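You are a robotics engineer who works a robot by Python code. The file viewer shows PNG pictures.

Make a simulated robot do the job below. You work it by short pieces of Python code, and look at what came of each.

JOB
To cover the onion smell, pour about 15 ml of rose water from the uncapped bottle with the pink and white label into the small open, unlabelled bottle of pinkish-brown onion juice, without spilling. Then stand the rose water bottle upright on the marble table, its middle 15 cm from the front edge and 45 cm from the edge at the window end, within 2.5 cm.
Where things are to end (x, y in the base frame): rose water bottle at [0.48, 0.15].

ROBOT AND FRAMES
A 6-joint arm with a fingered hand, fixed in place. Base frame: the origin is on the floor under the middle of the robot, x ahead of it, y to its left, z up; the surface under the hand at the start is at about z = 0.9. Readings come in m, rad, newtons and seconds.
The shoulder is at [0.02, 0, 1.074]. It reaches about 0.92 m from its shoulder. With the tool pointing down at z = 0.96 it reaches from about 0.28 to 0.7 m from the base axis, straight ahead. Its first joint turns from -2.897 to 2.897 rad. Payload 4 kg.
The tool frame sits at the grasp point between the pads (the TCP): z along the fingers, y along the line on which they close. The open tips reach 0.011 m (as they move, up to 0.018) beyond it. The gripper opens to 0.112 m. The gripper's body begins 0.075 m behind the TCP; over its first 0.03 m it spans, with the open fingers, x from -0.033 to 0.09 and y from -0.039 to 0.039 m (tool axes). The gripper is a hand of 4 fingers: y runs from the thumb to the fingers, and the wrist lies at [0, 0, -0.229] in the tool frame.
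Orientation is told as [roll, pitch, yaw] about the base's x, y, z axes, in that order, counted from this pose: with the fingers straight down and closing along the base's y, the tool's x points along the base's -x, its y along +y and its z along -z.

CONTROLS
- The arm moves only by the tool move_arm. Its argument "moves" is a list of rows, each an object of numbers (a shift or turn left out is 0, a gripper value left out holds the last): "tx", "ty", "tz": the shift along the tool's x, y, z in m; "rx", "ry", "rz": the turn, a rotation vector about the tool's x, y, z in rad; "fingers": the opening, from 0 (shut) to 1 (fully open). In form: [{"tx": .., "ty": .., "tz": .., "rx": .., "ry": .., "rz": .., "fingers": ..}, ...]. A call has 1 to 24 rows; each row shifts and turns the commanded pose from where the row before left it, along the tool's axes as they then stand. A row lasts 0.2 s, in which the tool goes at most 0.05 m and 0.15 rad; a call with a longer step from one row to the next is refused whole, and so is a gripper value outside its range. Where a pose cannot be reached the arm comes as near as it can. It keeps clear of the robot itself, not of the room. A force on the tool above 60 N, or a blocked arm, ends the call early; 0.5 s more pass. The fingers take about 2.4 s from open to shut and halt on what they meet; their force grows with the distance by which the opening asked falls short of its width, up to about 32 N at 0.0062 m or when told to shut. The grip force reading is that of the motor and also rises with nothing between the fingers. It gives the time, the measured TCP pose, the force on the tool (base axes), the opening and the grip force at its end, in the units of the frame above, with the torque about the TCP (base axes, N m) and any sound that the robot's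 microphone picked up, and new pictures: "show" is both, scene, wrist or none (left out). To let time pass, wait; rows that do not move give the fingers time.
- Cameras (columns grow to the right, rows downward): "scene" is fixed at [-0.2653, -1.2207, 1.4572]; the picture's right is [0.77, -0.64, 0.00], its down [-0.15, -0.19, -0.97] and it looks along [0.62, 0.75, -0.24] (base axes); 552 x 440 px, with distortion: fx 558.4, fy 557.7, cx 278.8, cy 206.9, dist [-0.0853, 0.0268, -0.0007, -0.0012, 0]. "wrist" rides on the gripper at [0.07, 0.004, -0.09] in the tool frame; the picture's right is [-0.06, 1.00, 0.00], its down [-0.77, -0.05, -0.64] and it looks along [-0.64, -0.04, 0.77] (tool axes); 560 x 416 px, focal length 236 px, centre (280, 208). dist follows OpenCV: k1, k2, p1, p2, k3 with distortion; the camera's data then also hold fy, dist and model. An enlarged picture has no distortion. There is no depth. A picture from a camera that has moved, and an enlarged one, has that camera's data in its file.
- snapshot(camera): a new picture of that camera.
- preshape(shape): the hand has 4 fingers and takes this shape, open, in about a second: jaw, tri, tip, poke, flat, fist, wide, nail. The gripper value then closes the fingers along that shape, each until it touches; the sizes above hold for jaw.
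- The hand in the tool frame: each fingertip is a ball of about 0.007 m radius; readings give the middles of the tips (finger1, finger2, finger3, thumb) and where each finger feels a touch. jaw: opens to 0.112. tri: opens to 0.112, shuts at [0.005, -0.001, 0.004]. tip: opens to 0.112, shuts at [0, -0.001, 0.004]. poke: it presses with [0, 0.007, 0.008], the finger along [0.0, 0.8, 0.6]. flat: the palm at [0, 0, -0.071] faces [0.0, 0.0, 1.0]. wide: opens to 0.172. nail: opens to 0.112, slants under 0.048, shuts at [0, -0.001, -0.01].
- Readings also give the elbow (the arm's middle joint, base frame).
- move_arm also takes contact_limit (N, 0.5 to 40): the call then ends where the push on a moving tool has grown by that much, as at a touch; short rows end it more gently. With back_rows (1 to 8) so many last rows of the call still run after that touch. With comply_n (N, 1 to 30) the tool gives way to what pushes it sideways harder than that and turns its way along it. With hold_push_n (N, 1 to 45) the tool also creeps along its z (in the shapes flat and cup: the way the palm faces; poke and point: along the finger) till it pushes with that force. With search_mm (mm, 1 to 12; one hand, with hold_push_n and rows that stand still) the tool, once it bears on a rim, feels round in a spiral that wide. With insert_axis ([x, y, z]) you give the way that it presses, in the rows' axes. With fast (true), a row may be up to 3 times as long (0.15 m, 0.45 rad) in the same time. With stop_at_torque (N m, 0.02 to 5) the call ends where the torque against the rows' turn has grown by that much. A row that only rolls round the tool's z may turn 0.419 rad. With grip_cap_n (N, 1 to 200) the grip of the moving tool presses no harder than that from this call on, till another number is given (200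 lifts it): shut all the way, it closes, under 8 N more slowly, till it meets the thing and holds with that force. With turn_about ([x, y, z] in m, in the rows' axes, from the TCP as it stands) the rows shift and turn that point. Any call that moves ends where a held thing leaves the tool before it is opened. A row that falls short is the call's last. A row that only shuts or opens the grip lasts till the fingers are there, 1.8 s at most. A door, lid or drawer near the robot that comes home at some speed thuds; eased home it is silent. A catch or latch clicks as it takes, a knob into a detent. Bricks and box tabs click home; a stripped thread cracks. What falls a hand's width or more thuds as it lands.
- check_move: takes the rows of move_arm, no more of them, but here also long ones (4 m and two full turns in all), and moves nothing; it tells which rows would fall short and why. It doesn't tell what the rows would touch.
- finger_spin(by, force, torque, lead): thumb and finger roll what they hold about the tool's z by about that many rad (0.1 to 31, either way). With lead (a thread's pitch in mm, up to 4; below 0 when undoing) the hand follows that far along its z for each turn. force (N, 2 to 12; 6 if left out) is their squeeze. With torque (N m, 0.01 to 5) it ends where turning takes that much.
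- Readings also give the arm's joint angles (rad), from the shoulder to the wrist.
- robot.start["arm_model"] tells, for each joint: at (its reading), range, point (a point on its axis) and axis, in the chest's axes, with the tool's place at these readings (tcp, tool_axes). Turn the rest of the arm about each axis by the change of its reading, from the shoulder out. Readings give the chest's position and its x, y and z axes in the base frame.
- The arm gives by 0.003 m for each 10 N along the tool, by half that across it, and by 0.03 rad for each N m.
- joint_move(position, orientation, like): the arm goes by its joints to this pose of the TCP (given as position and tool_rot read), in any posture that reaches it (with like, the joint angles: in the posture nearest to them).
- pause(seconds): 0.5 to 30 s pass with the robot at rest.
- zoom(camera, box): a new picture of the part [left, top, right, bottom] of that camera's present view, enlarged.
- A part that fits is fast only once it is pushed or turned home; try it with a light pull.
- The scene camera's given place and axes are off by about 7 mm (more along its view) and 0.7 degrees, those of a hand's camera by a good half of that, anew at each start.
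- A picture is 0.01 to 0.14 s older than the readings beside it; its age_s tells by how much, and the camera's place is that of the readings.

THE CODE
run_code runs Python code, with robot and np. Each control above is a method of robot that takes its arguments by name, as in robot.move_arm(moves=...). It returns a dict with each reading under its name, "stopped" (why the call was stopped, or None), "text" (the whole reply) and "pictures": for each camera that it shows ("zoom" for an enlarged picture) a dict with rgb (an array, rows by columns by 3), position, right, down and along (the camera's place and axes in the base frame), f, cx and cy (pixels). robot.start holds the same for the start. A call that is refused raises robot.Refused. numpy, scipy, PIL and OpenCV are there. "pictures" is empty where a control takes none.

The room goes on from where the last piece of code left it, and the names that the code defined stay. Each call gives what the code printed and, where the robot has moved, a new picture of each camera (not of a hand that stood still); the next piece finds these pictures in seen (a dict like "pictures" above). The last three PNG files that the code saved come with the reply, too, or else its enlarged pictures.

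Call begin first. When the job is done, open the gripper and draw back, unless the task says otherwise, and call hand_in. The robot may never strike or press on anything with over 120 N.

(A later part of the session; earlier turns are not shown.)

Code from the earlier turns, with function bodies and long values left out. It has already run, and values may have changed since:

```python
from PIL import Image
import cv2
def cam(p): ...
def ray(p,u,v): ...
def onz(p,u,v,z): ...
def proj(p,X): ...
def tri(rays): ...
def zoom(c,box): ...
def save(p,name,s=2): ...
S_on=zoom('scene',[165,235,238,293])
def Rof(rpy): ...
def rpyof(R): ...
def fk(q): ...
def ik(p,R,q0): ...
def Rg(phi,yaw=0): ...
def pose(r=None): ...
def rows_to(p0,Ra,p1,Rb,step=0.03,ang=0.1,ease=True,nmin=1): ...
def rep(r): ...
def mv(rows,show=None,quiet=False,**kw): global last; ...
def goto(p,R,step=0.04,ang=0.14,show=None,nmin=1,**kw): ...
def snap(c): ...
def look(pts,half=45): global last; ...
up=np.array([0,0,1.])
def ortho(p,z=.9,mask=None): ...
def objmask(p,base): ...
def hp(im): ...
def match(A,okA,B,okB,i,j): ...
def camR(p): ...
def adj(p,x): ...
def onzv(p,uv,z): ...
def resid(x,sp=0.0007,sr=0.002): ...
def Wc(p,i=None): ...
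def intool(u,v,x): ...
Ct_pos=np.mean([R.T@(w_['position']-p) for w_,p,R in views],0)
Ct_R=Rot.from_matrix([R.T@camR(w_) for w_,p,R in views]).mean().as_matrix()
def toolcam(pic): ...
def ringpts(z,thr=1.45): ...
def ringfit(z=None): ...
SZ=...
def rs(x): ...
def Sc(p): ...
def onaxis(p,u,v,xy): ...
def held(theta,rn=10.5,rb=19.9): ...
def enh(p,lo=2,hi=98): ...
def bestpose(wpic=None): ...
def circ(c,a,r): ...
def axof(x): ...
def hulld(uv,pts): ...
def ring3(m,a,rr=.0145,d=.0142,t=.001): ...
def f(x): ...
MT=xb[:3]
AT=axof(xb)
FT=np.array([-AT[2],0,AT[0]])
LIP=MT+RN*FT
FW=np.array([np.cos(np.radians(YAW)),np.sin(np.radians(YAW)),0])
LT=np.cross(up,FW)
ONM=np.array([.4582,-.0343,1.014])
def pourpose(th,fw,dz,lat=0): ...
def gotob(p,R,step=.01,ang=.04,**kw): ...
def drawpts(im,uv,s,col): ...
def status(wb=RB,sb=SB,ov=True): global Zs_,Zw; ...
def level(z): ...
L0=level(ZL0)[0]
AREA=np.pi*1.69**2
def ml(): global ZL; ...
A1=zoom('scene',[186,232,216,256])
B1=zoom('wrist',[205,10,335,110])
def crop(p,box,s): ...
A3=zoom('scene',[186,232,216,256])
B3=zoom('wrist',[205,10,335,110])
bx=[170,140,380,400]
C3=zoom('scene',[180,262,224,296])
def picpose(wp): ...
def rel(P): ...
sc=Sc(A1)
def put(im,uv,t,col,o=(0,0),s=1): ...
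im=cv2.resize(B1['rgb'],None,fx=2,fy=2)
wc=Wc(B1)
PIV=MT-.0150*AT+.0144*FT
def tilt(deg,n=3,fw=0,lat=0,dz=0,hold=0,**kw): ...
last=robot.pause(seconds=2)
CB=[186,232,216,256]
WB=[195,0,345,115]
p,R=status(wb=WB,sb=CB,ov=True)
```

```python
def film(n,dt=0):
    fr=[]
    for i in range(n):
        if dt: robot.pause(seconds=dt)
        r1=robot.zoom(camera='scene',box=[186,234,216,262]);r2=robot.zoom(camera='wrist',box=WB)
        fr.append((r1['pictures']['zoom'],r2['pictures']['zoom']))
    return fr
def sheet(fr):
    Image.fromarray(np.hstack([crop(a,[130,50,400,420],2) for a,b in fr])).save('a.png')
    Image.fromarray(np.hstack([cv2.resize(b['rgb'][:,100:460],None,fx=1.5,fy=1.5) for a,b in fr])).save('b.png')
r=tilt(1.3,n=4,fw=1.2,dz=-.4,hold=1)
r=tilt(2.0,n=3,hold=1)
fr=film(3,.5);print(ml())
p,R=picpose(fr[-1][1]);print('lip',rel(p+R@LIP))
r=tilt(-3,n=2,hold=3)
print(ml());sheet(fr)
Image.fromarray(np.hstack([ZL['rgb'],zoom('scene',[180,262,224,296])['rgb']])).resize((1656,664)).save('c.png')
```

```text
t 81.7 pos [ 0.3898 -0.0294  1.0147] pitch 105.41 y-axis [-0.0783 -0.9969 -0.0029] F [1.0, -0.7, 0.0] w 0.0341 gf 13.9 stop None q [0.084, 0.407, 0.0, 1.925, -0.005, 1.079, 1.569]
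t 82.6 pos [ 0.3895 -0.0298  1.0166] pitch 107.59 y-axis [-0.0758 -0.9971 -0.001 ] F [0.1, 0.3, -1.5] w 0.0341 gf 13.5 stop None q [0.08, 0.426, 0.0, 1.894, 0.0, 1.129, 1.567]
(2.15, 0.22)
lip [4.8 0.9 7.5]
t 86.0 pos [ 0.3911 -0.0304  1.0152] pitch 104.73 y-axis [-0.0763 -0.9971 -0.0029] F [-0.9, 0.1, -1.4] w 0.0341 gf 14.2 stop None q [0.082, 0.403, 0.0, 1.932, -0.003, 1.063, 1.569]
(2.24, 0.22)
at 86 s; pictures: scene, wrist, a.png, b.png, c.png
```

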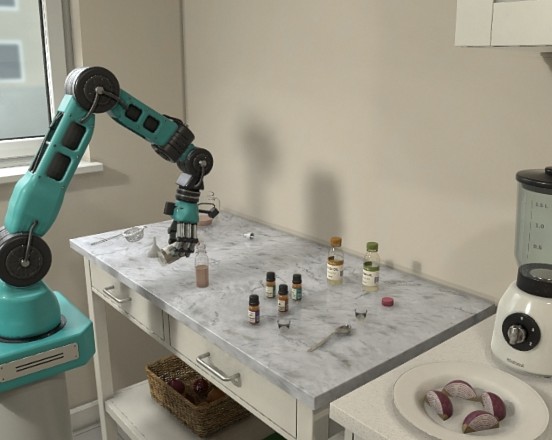

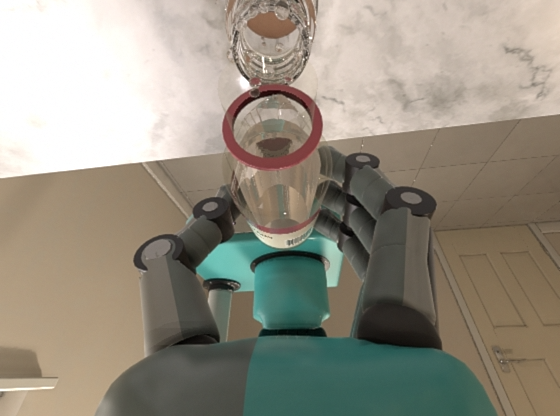

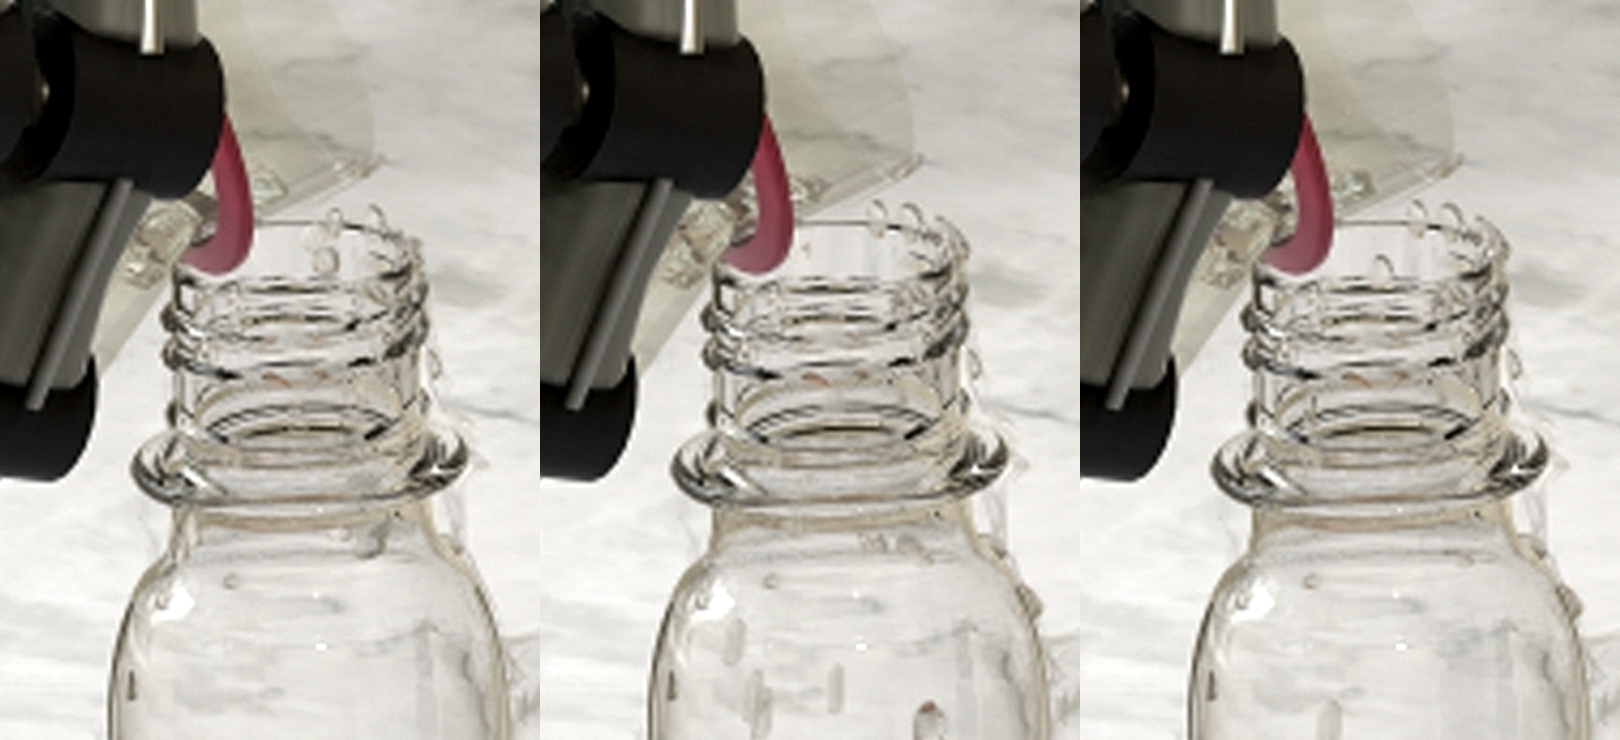

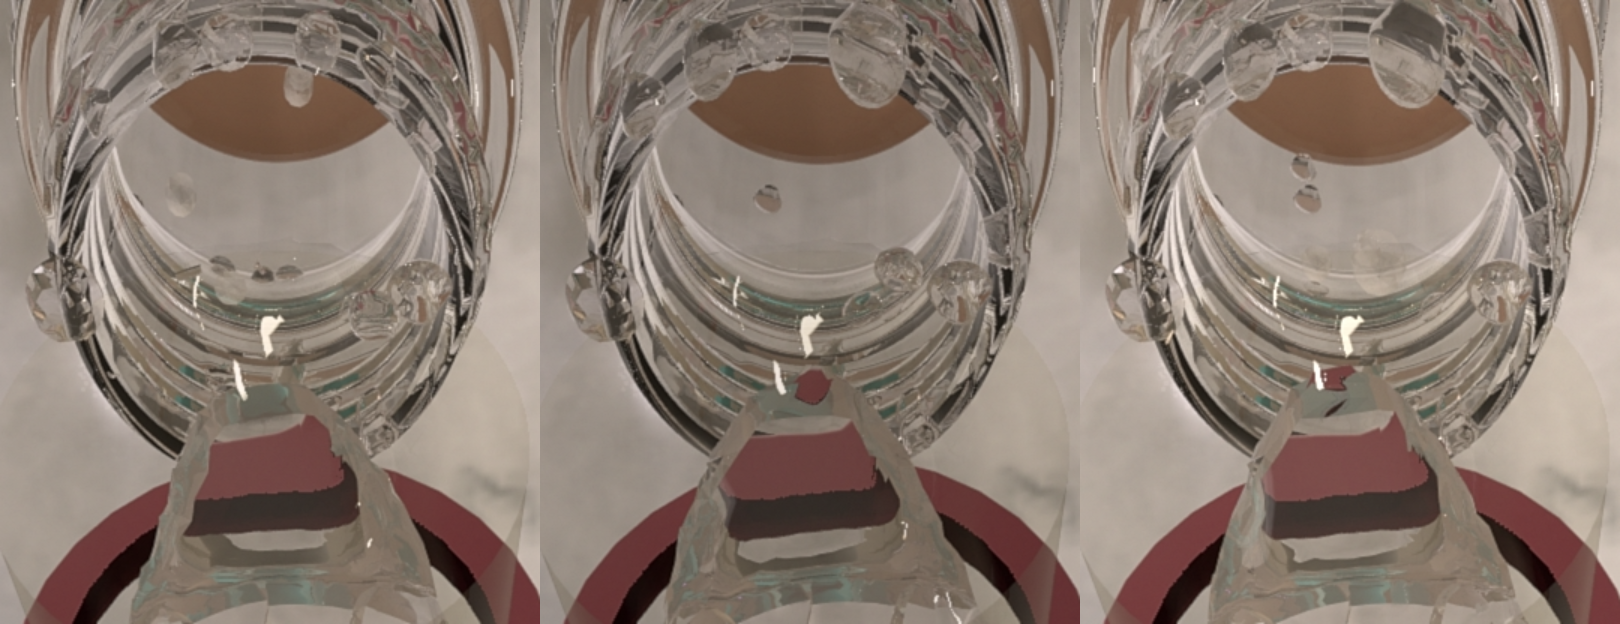

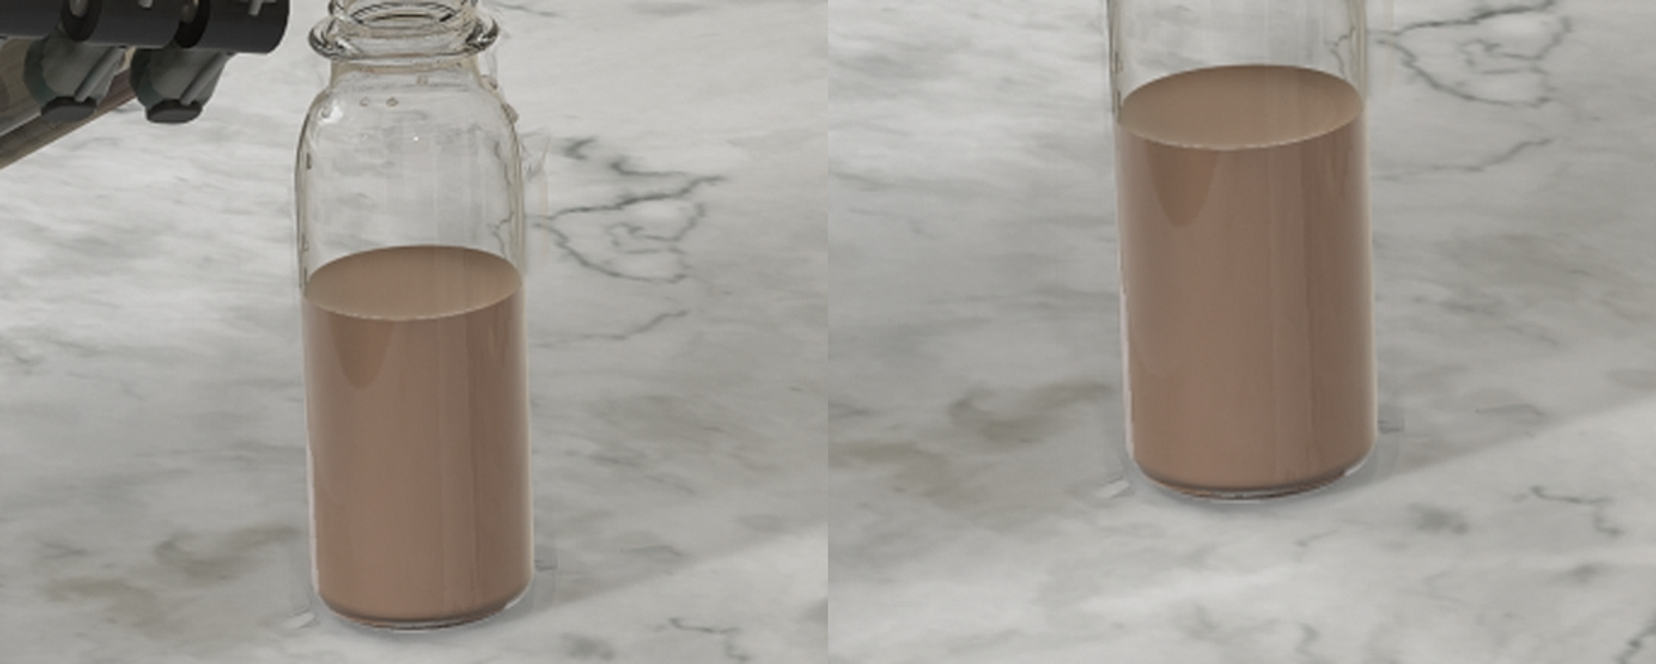

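```python
last=robot.pause(seconds=2)
P1=zoom('scene',[178,270,228,300]);save(enh(P1,1,99),'a.png')
P2=zoom('scene',[165,235,238,293])
Image.fromarray(np.hstack([enh(S_on),enh(P2)])).resize((1656,664)).save('b.png')
P3=snap('wrist');save(enh(zoom('wrist',[180,0,360,135])),'c.png')
print(ml())
```

```text
(1.79, 0.24)
at 88 s; pictures: scene, wrist, a.png, b.png, c.png
```

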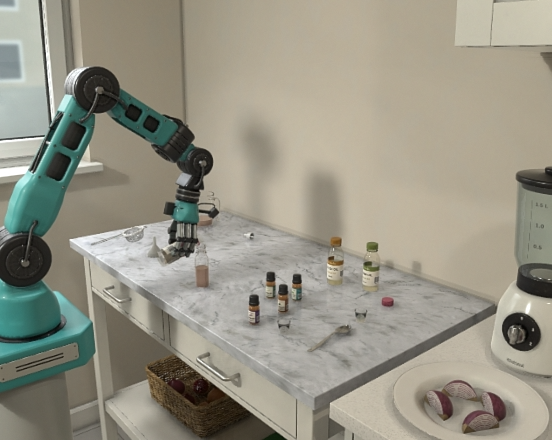

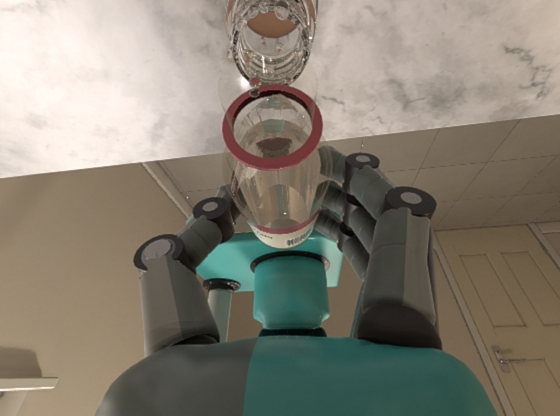

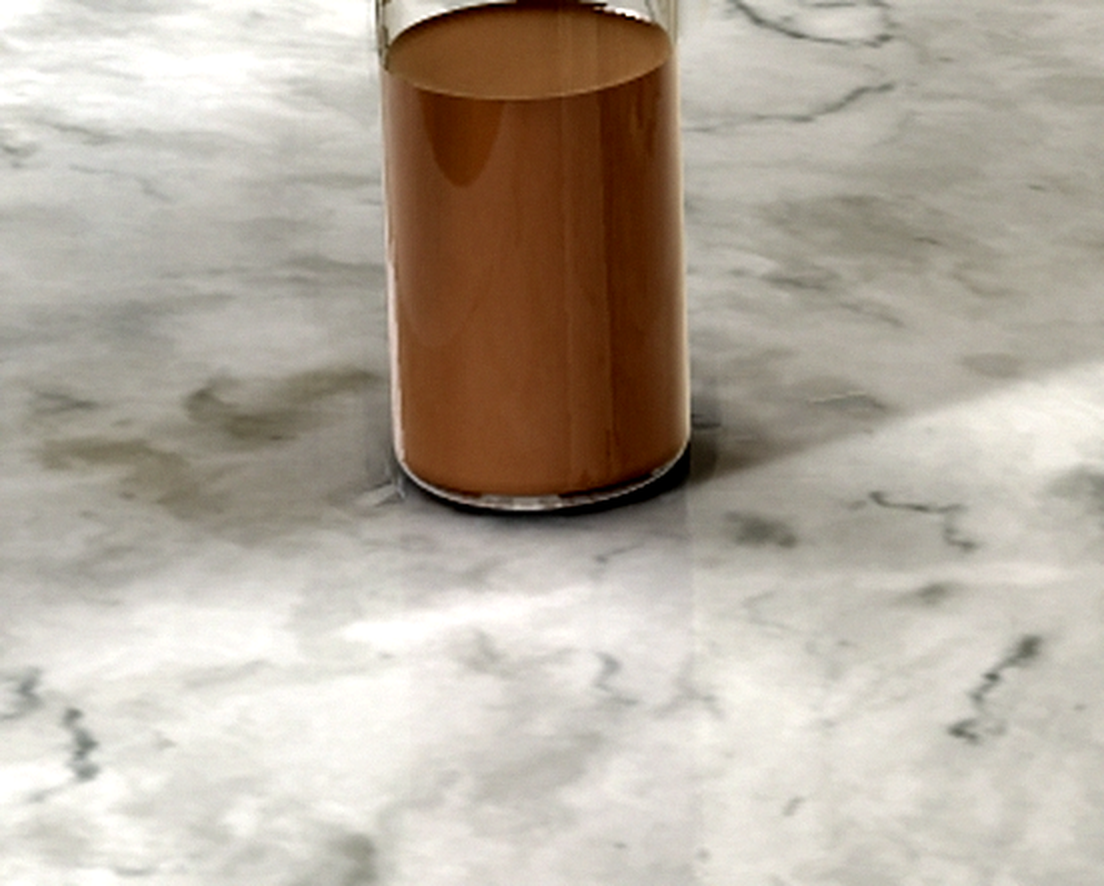

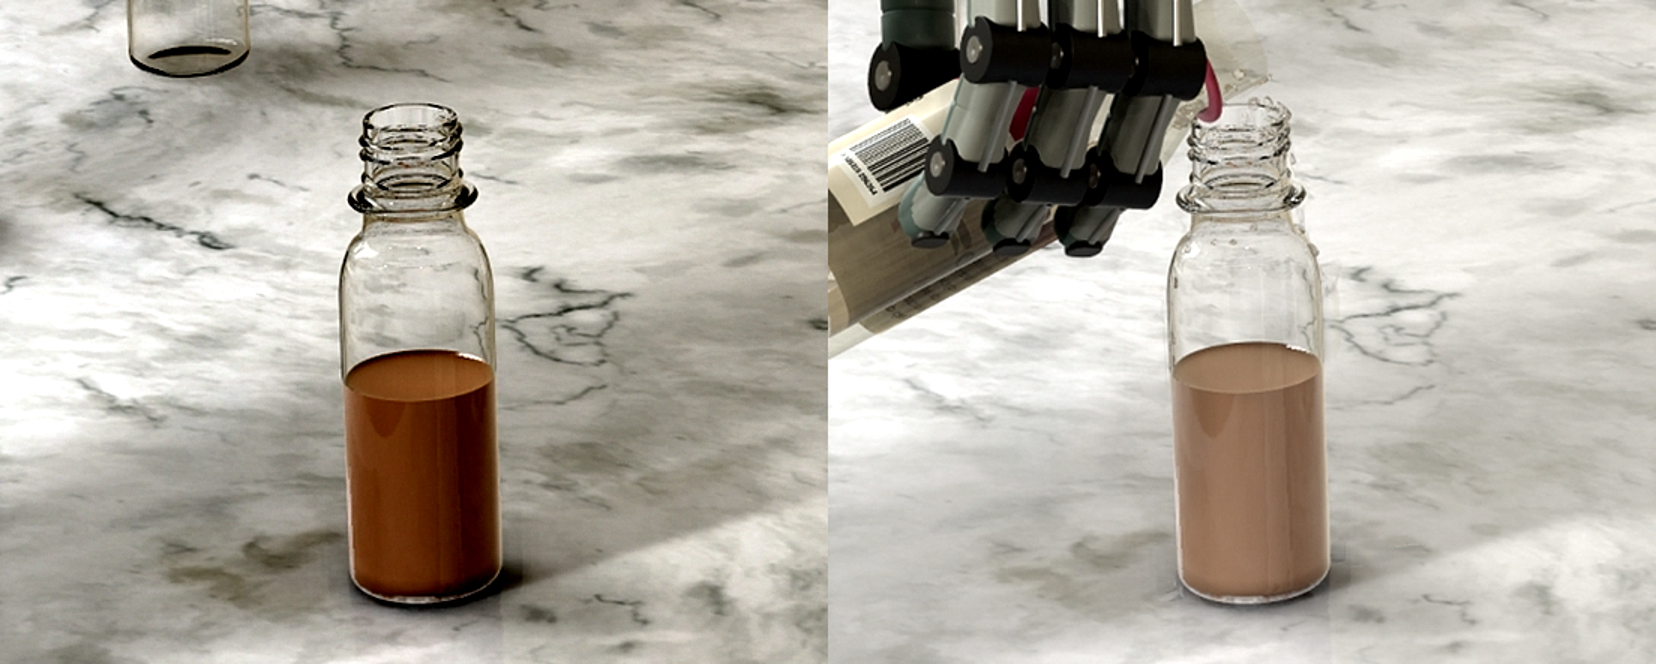

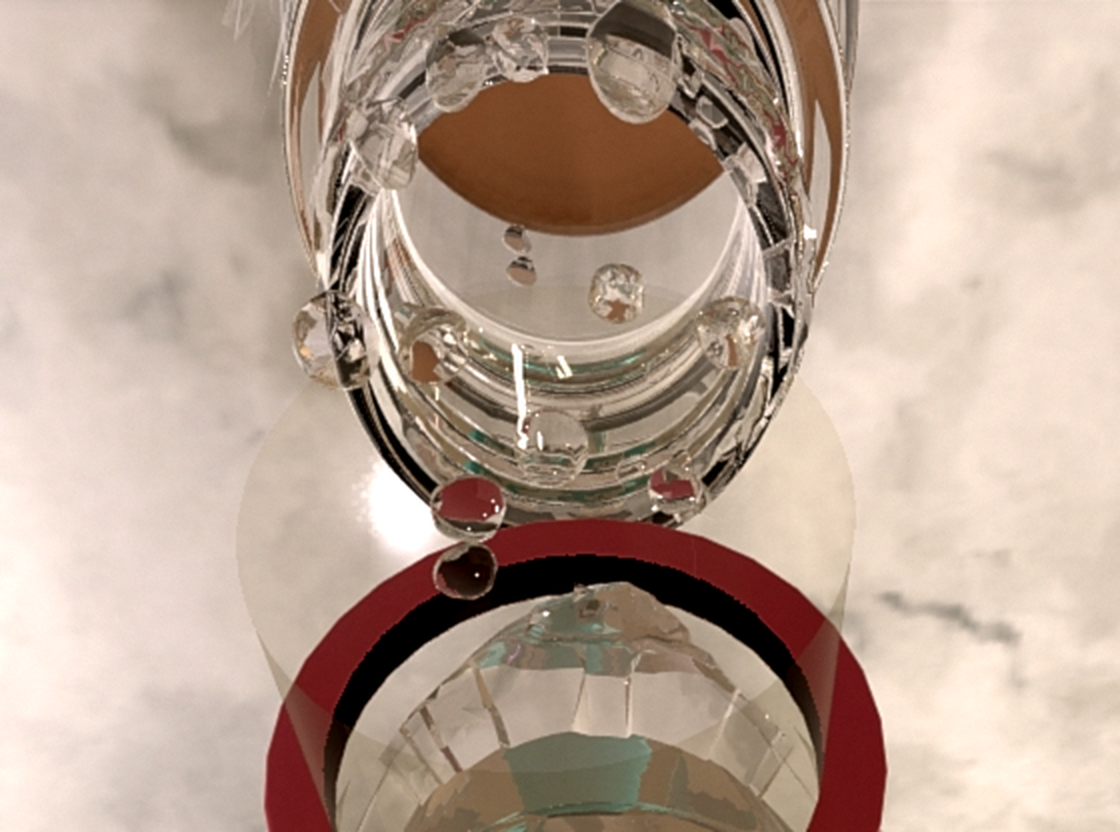

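```python
r=tilt(0,n=6,fw=-4.2,lat=-.3,dz=.3,hold=2)
r=tilt(1.4,n=4,hold=2)
last=robot.pause(seconds=1)
p,R=status(wb=WB,sb=CB,ov=True);print('ring bottom',rel(p+R@PIV),ml())
```

```text
t 90.0 pos [ 0.3862 -0.0299  1.0152] pitch 104.73 y-axis [-0.0763 -0.9971 -0.0029] F [-0.5, -0.4, -0.7] w 0.0341 gf 14.6 stop None q [0.082, 0.391, 0.0, 1.946, -0.003, 1.061, 1.567]
t 91.3 pos [ 0.386  -0.0299  1.016 ] pitch 106.10 y-axis [-0.077  -0.997   0.0019] F [0.0, 0.3, -1.8] w 0.0341 gf 13.4 stop None q [0.079, 0.403, 0.0, 1.929, 0.003, 1.093, 1.567]
tilt 75.22 dir -4.43 lip fw,lat,dz mm [-0.1  0.4  8.8] spread [0.2 0.2 0.6] ring 
ring bottom [-13.9   0.4   2.1] (1.7, 0.24)
at 93 s; pictures: scene, wrist, a.png, b.png
```

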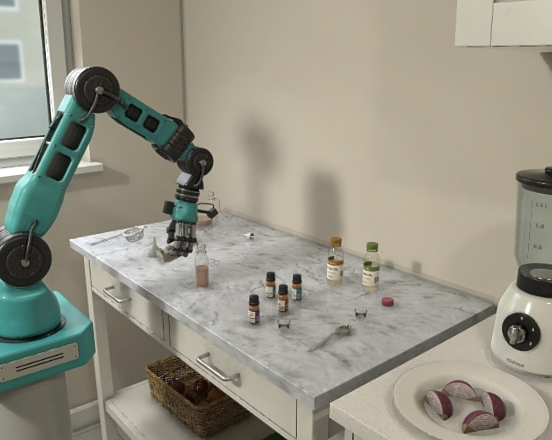

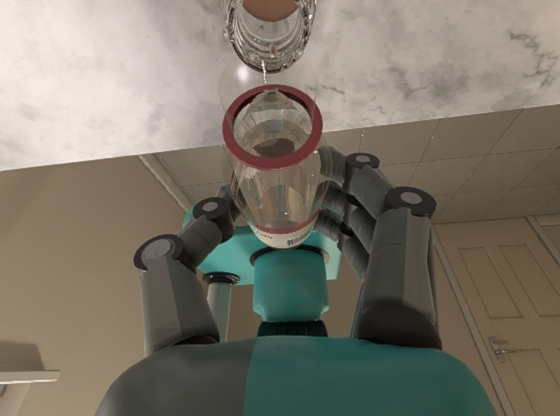

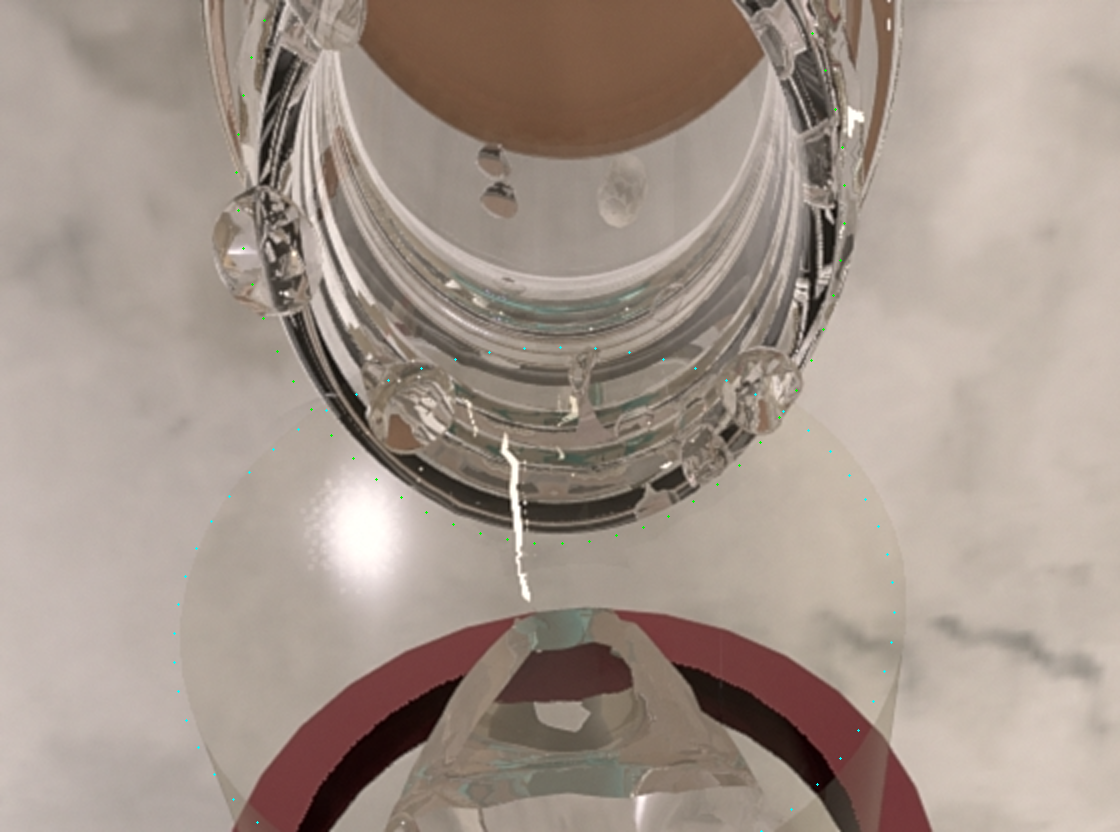

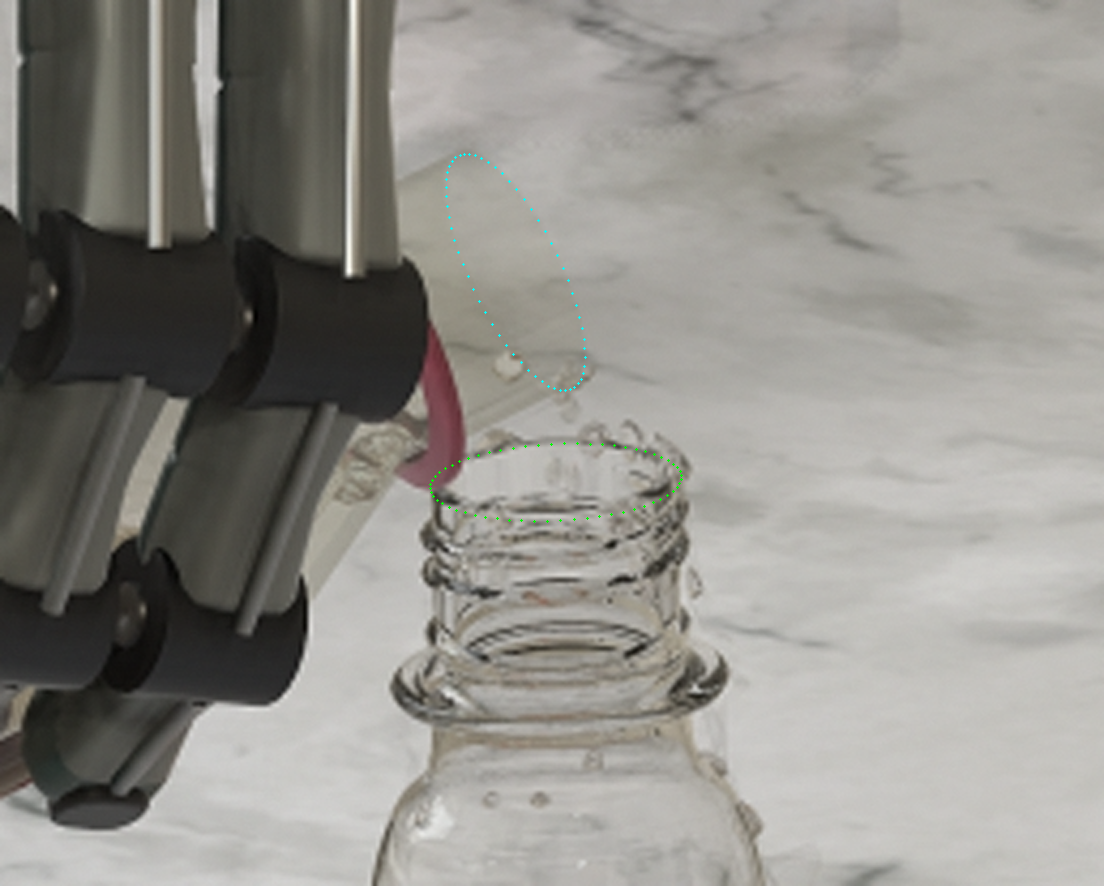

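```python
r=tilt(2.1,n=4,fw=.3,dz=-.7,hold=0)
fr=film(2,0)+film(2,.5);print(ml())
for a,b in fr: 
    p,R=picpose(b);print('lip',rel(p+R@LIP),np.degrees(np.arccos((R@AT)[2])))
r=tilt(-3.5,n=2,hold=3)
print(ml())
def sheet(fr):
    Image.fromarray(np.hstack([crop(a,[130,50,400,420],1.6) for a,b in fr])).save('a.png')
    Image.fromarray(np.hstack([cv2.resize(b['rgb'][:,100:460],None,fx=1.2,fy=1.2) for a,b in fr])).save('b.png')
sheet(fr)
Image.fromarray(np.hstack([ZL['rgb'],zoom('scene',[180,262,224,296])['rgb']])).resize((1656,664)).save('c.png')
```

```text
t 94.2 pos [ 0.3857 -0.0303  1.0178] pitch 108.22 y-axis [-0.0759 -0.9971  0.0019] F [-0.6, 0.1, -1.8] w 0.0341 gf 14.4 stop None q [0.079, 0.419, 0.0, 1.901, 0.005, 1.138, 1.564]
(1.7, 0.24)
lip [-0.5 -0.4  7.9] 77.20320572522718
lip [-0.4 -0.3  7.9] 77.20577771299914
lip [-0.4 -0.3  7.8] 77.20602434910012
lip [-0.4 -0.3  7.9] 77.20602434910012
t 96.7 pos [ 0.3863 -0.0289  1.0145] pitch 104.61 y-axis [-0.0775 -0.997  -0.0039] F [-0.2, -0.1, -0.5] w 0.0341 gf 14.1 stop None q [0.082, 0.389, 0.0, 1.951, -0.003, 1.054, 1.567]
(1.7, 0.24)
at 97 s; pictures: scene, wrist, a.png, b.png, c.png
```

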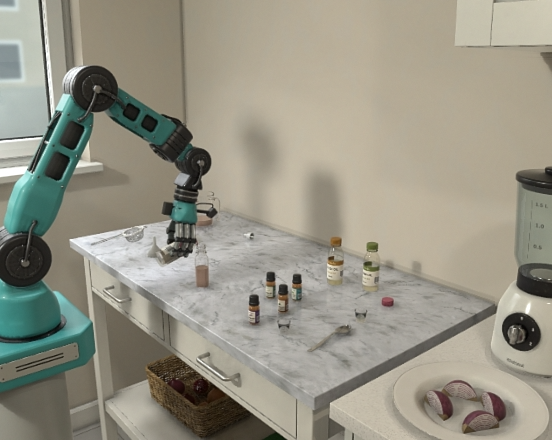

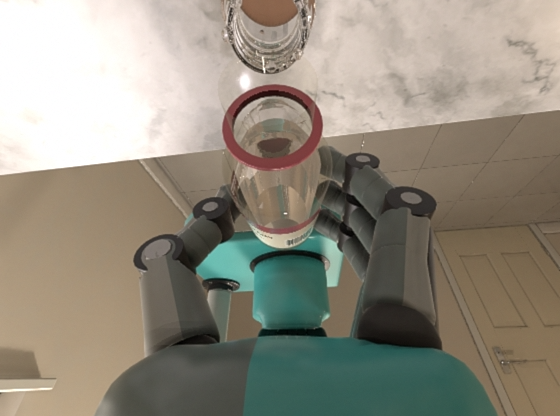

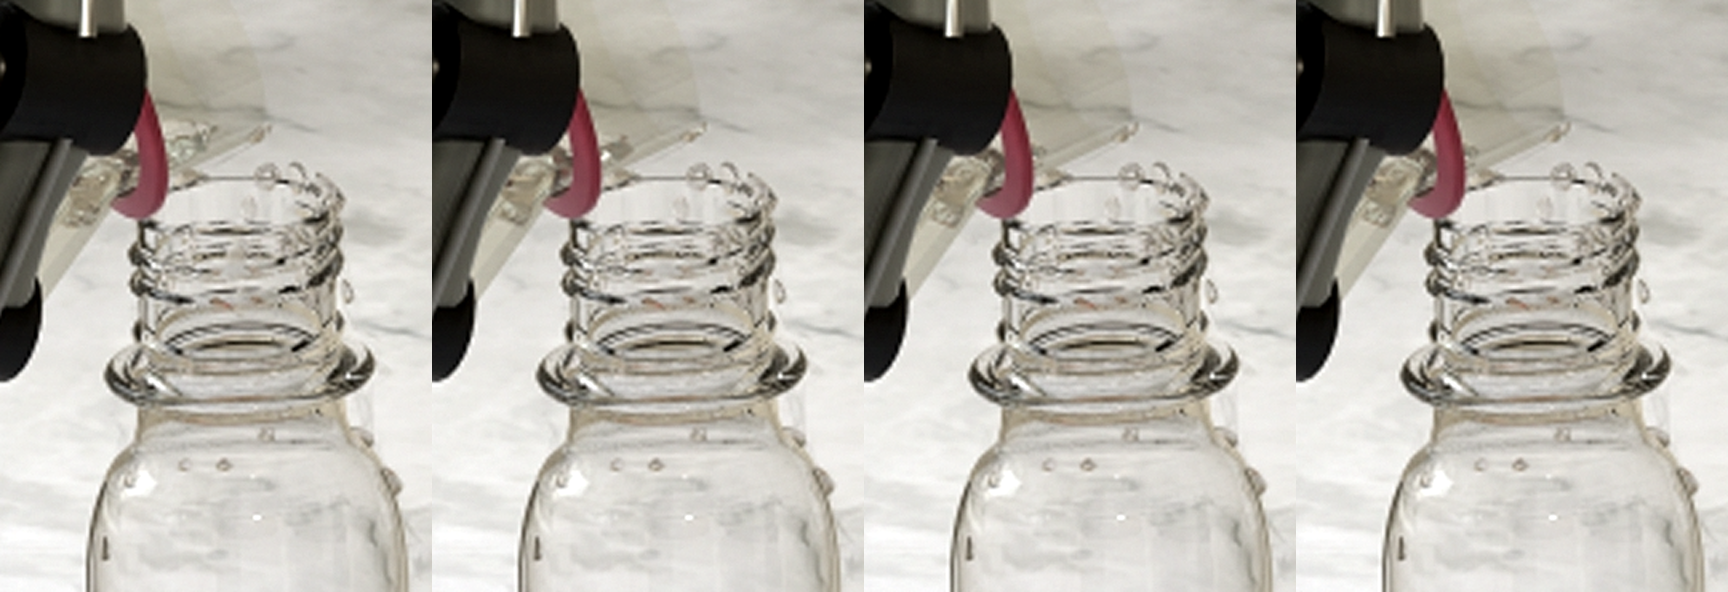

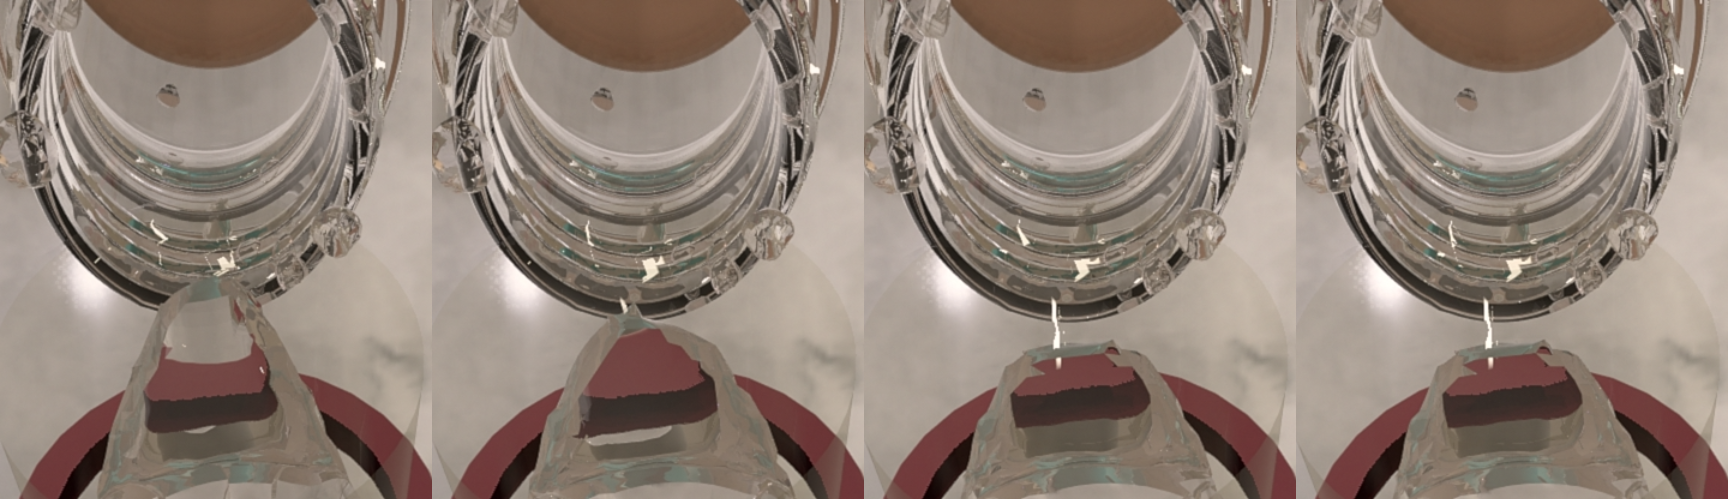

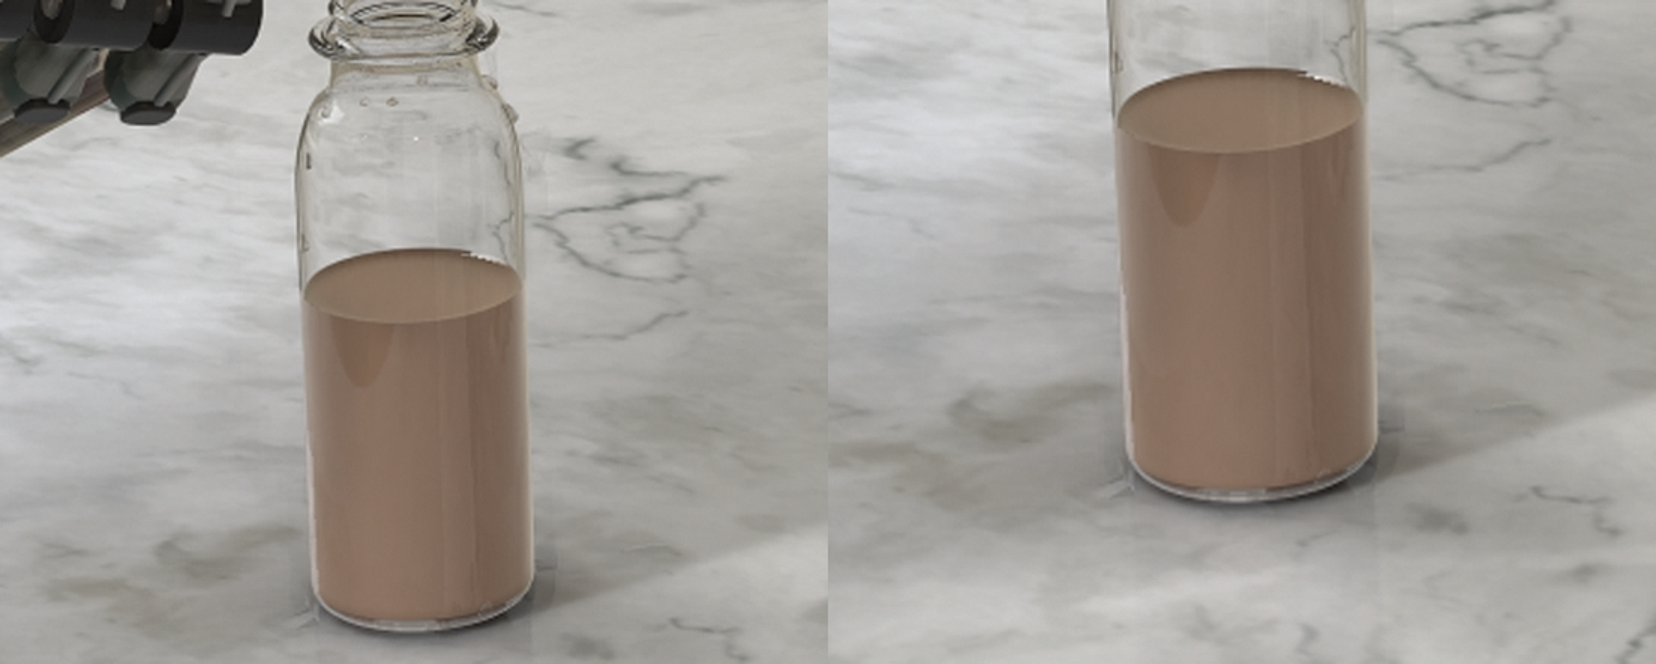

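```python
def dif(a,b,g=6):
    A=a['rgb'].astype(np.float32).mean(2);B=b['rgb'].astype(np.float32).mean(2)
    d=np.log(cv2.GaussianBlur(B,(0,0),1)+5)-np.log(cv2.GaussianBlur(A,(0,0),1)+5);d-=cv2.GaussianBlur(d,(0,0),20)
    return np.clip(128+d*128*g,0,255).astype(np.uint8)
N1=zoom('scene',[165,235,238,293]);N2=zoom('scene',[160,265,260,345]);N3=zoom('scene',[190,235,290,315])
save(dif(S_on,N1),'a.png');save(np.hstack([dif(SZ[2],N2),dif(SZ[1],N3)]),'b.png',1.5)
save(zoom('wrist',[150,0,400,190]),'c.png')
print(ml())
```

```text
(1.7, 0.24)
at 97 s; pictures: a.png, b.png, c.png
```

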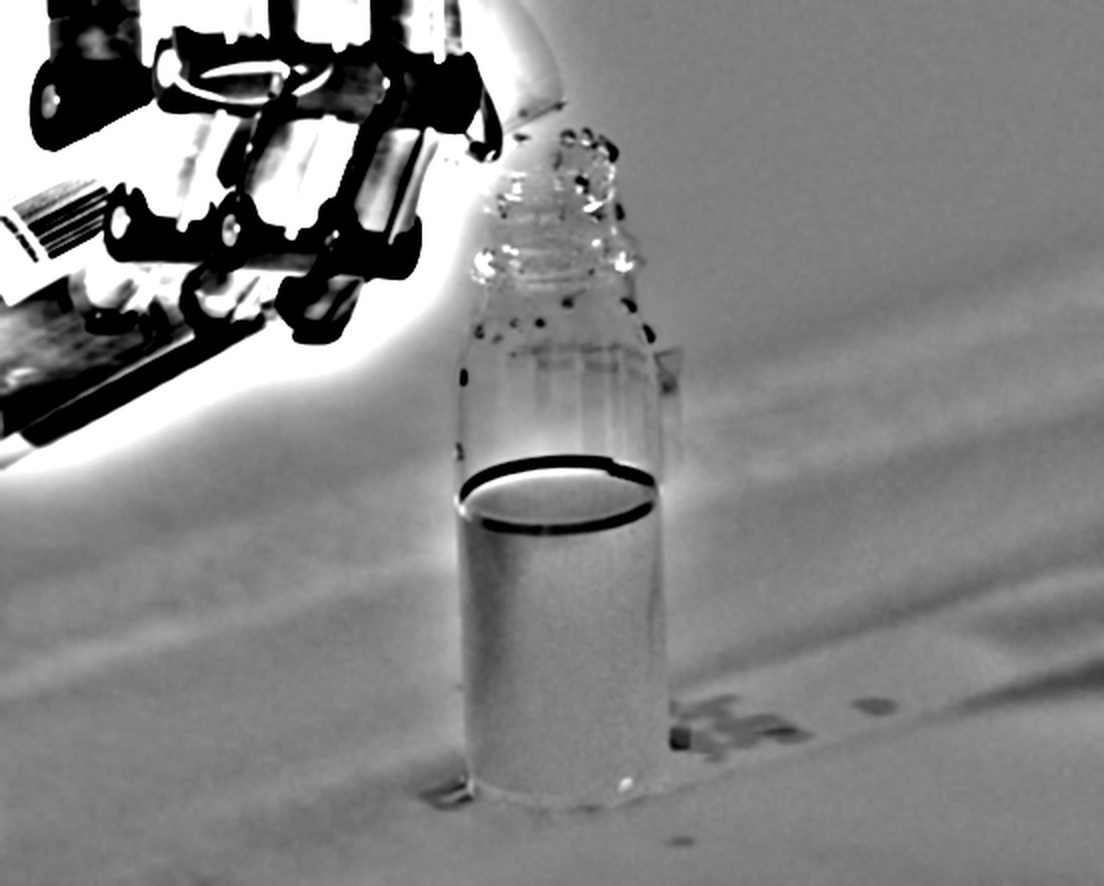

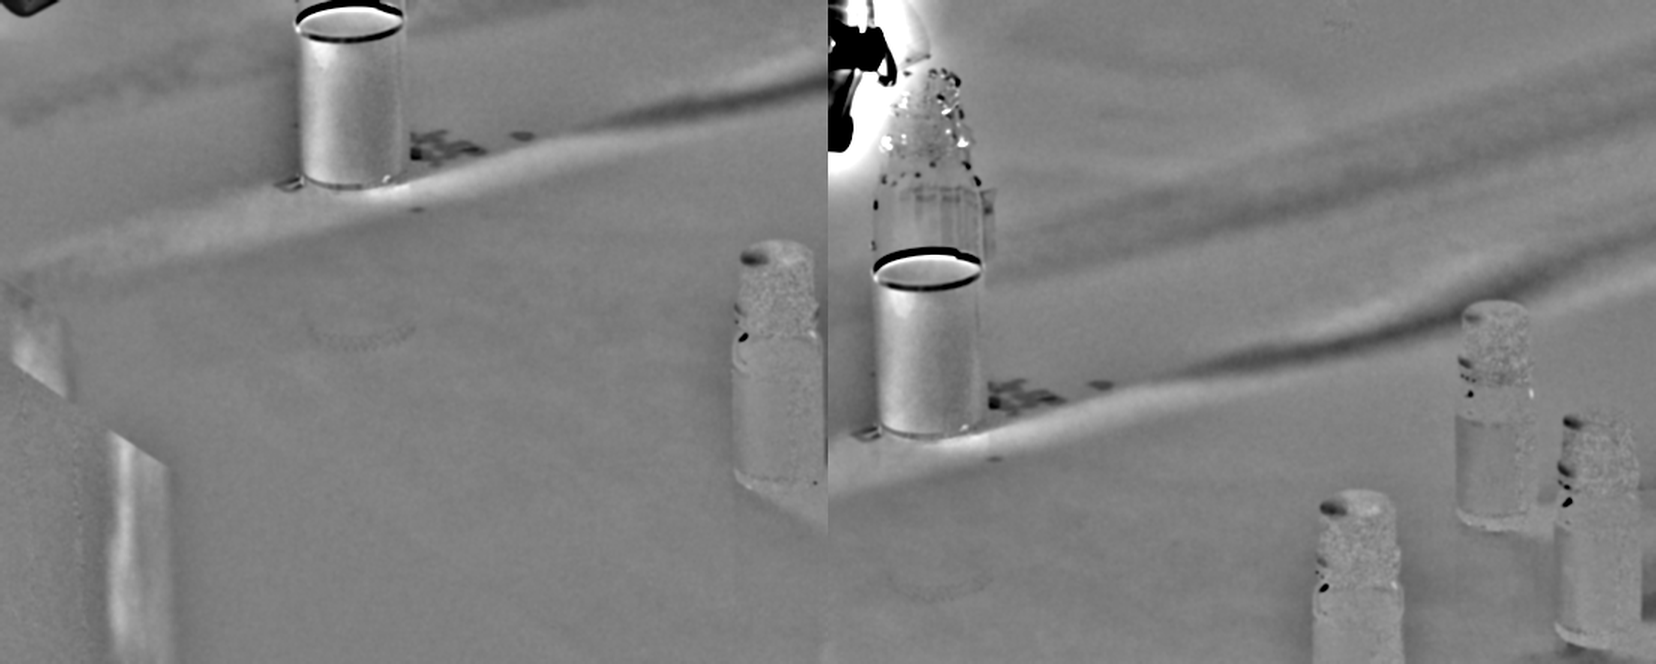

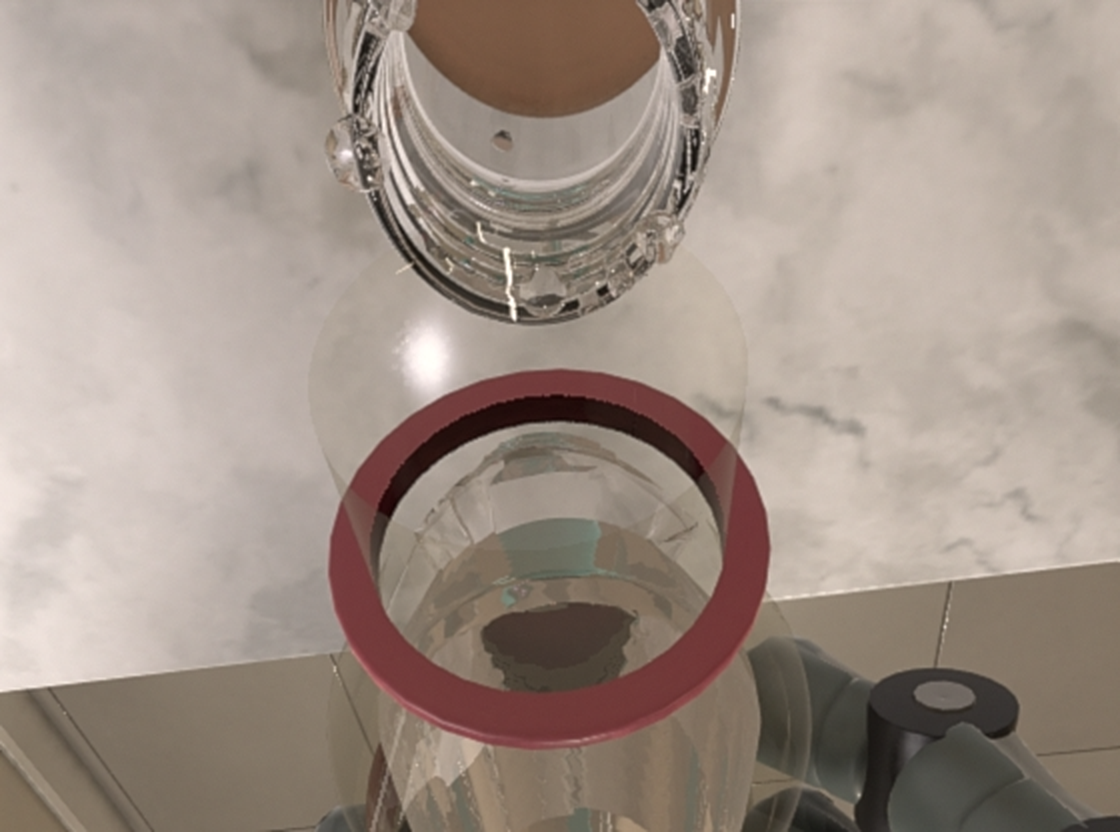

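```python
MB=[172,232,246,296]
def wet(a,b):
    A=a['rgb'].astype(np.float32).mean(2);B=b['rgb'].astype(np.float32).mean(2)
    d=np.log(cv2.GaussianBlur(B,(0,0),1.2)+5)-np.log(cv2.GaussianBlur(A,(0,0),1.2)+5)
    u,v=proj(Sc(a),[ONM[0],ONM[1],.902]);m=np.zeros(d.shape,bool);m[int(v-55):,:]=True;m[:int(v+22),int(u-52):int(u+52)]=False
    d=d-cv2.medianBlur(np.clip(128+d*500,0,255).astype(np.uint8),41).astype(np.float32)/500+128/500
    return int(((d<-.025)&m).sum())
def frame():
    s_=zoom('scene',MB);w_=zoom('wrist',WB);p,R=picpose(w_)
    return dict(s=s_,w=w_,ml=float((level(s_)[0]-L0)*100*AREA),lip=rel(p+R@LIP),th=np.degrees(np.arccos((R@AT)[2])))
def sheet2(fr,ref):
    fr=fr[-4:]
    u,v=proj(Sc(fr[0]['s']),ONM).astype(int)
    Image.fromarray(np.hstack([crop(f['s'],[u-60,v-50,u+60,v+190],3.5) for f in fr])).save('a.png')
    Image.fromarray(np.hstack([cv2.resize(f['w']['rgb'][:,100:460],None,fx=1.2,fy=1.2) for f in fr])).save('b.png')
    save(dif(ref,zoom('scene',MB)),'c.png')
r=tilt(3.0,n=8,fw=.8,dz=-.2,hold=0)
f0=frame();FR=[f0];print(f0['th'],f0['lip'],f0['ml'])
for k in range(9):
    r=tilt(.4,n=2,quiet=True)
    f=frame();FR.append(f);wn=wet(f0['s'],f['s'])
    print(last['time'],round(f['th'],2),f['lip'],round(f['ml'],2),wn)
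    if f['ml']>4.5 or wn>60: break
r=tilt(-3.5,n=2,hold=3)
f=frame();print(f['ml'],wet(f0['s'],f['s']))
sheet2(FR,f0['s'])
```

```text
t 99.0 pos [ 0.3873 -0.0291  1.0175] pitch 107.88 y-axis [-0.0767 -0.997  -0.0067] F [-0.9, 0.1, -0.5] w 0.0341 gf 14.1 stop None q [0.082, 0.419, 0.0, 1.904, -0.005, 1.129, 1.569]
76.81651566265552 [ 1.4 -0.2  8.8] 1.7945405555833638
99.9 77.12 [2.1 1.6 8.7] 1.88 0
100.9 77.45 [2.1 0.1 6.5] 1.97 6
101.8 78.14 [1.4 0.  8.6] 2.96 0
102.6 78.15 [1.3 0.  8.3] 3.23 0
103.4 78.61 [1.6 0.1 8.2] 3.68 0
104.4 79.19 [1.4 1.  6.8] 4.13 0
105.2 79.19 [1.3 1.  6.9] 6.37 0
t 106.6 pos [ 0.3877 -0.0296  1.017 ] pitch 107.13 y-axis [-0.0767 -0.997  -0.0038] F [-0.4, -0.8, -1.4] w 0.0341 gf 13.9 stop None q [0.082, 0.415, 0.0, 1.911, -0.005, 1.115, 1.569]
7.806251416787632 1332
at 108 s; pictures: scene, wrist, a.png, b.png, c.png
```

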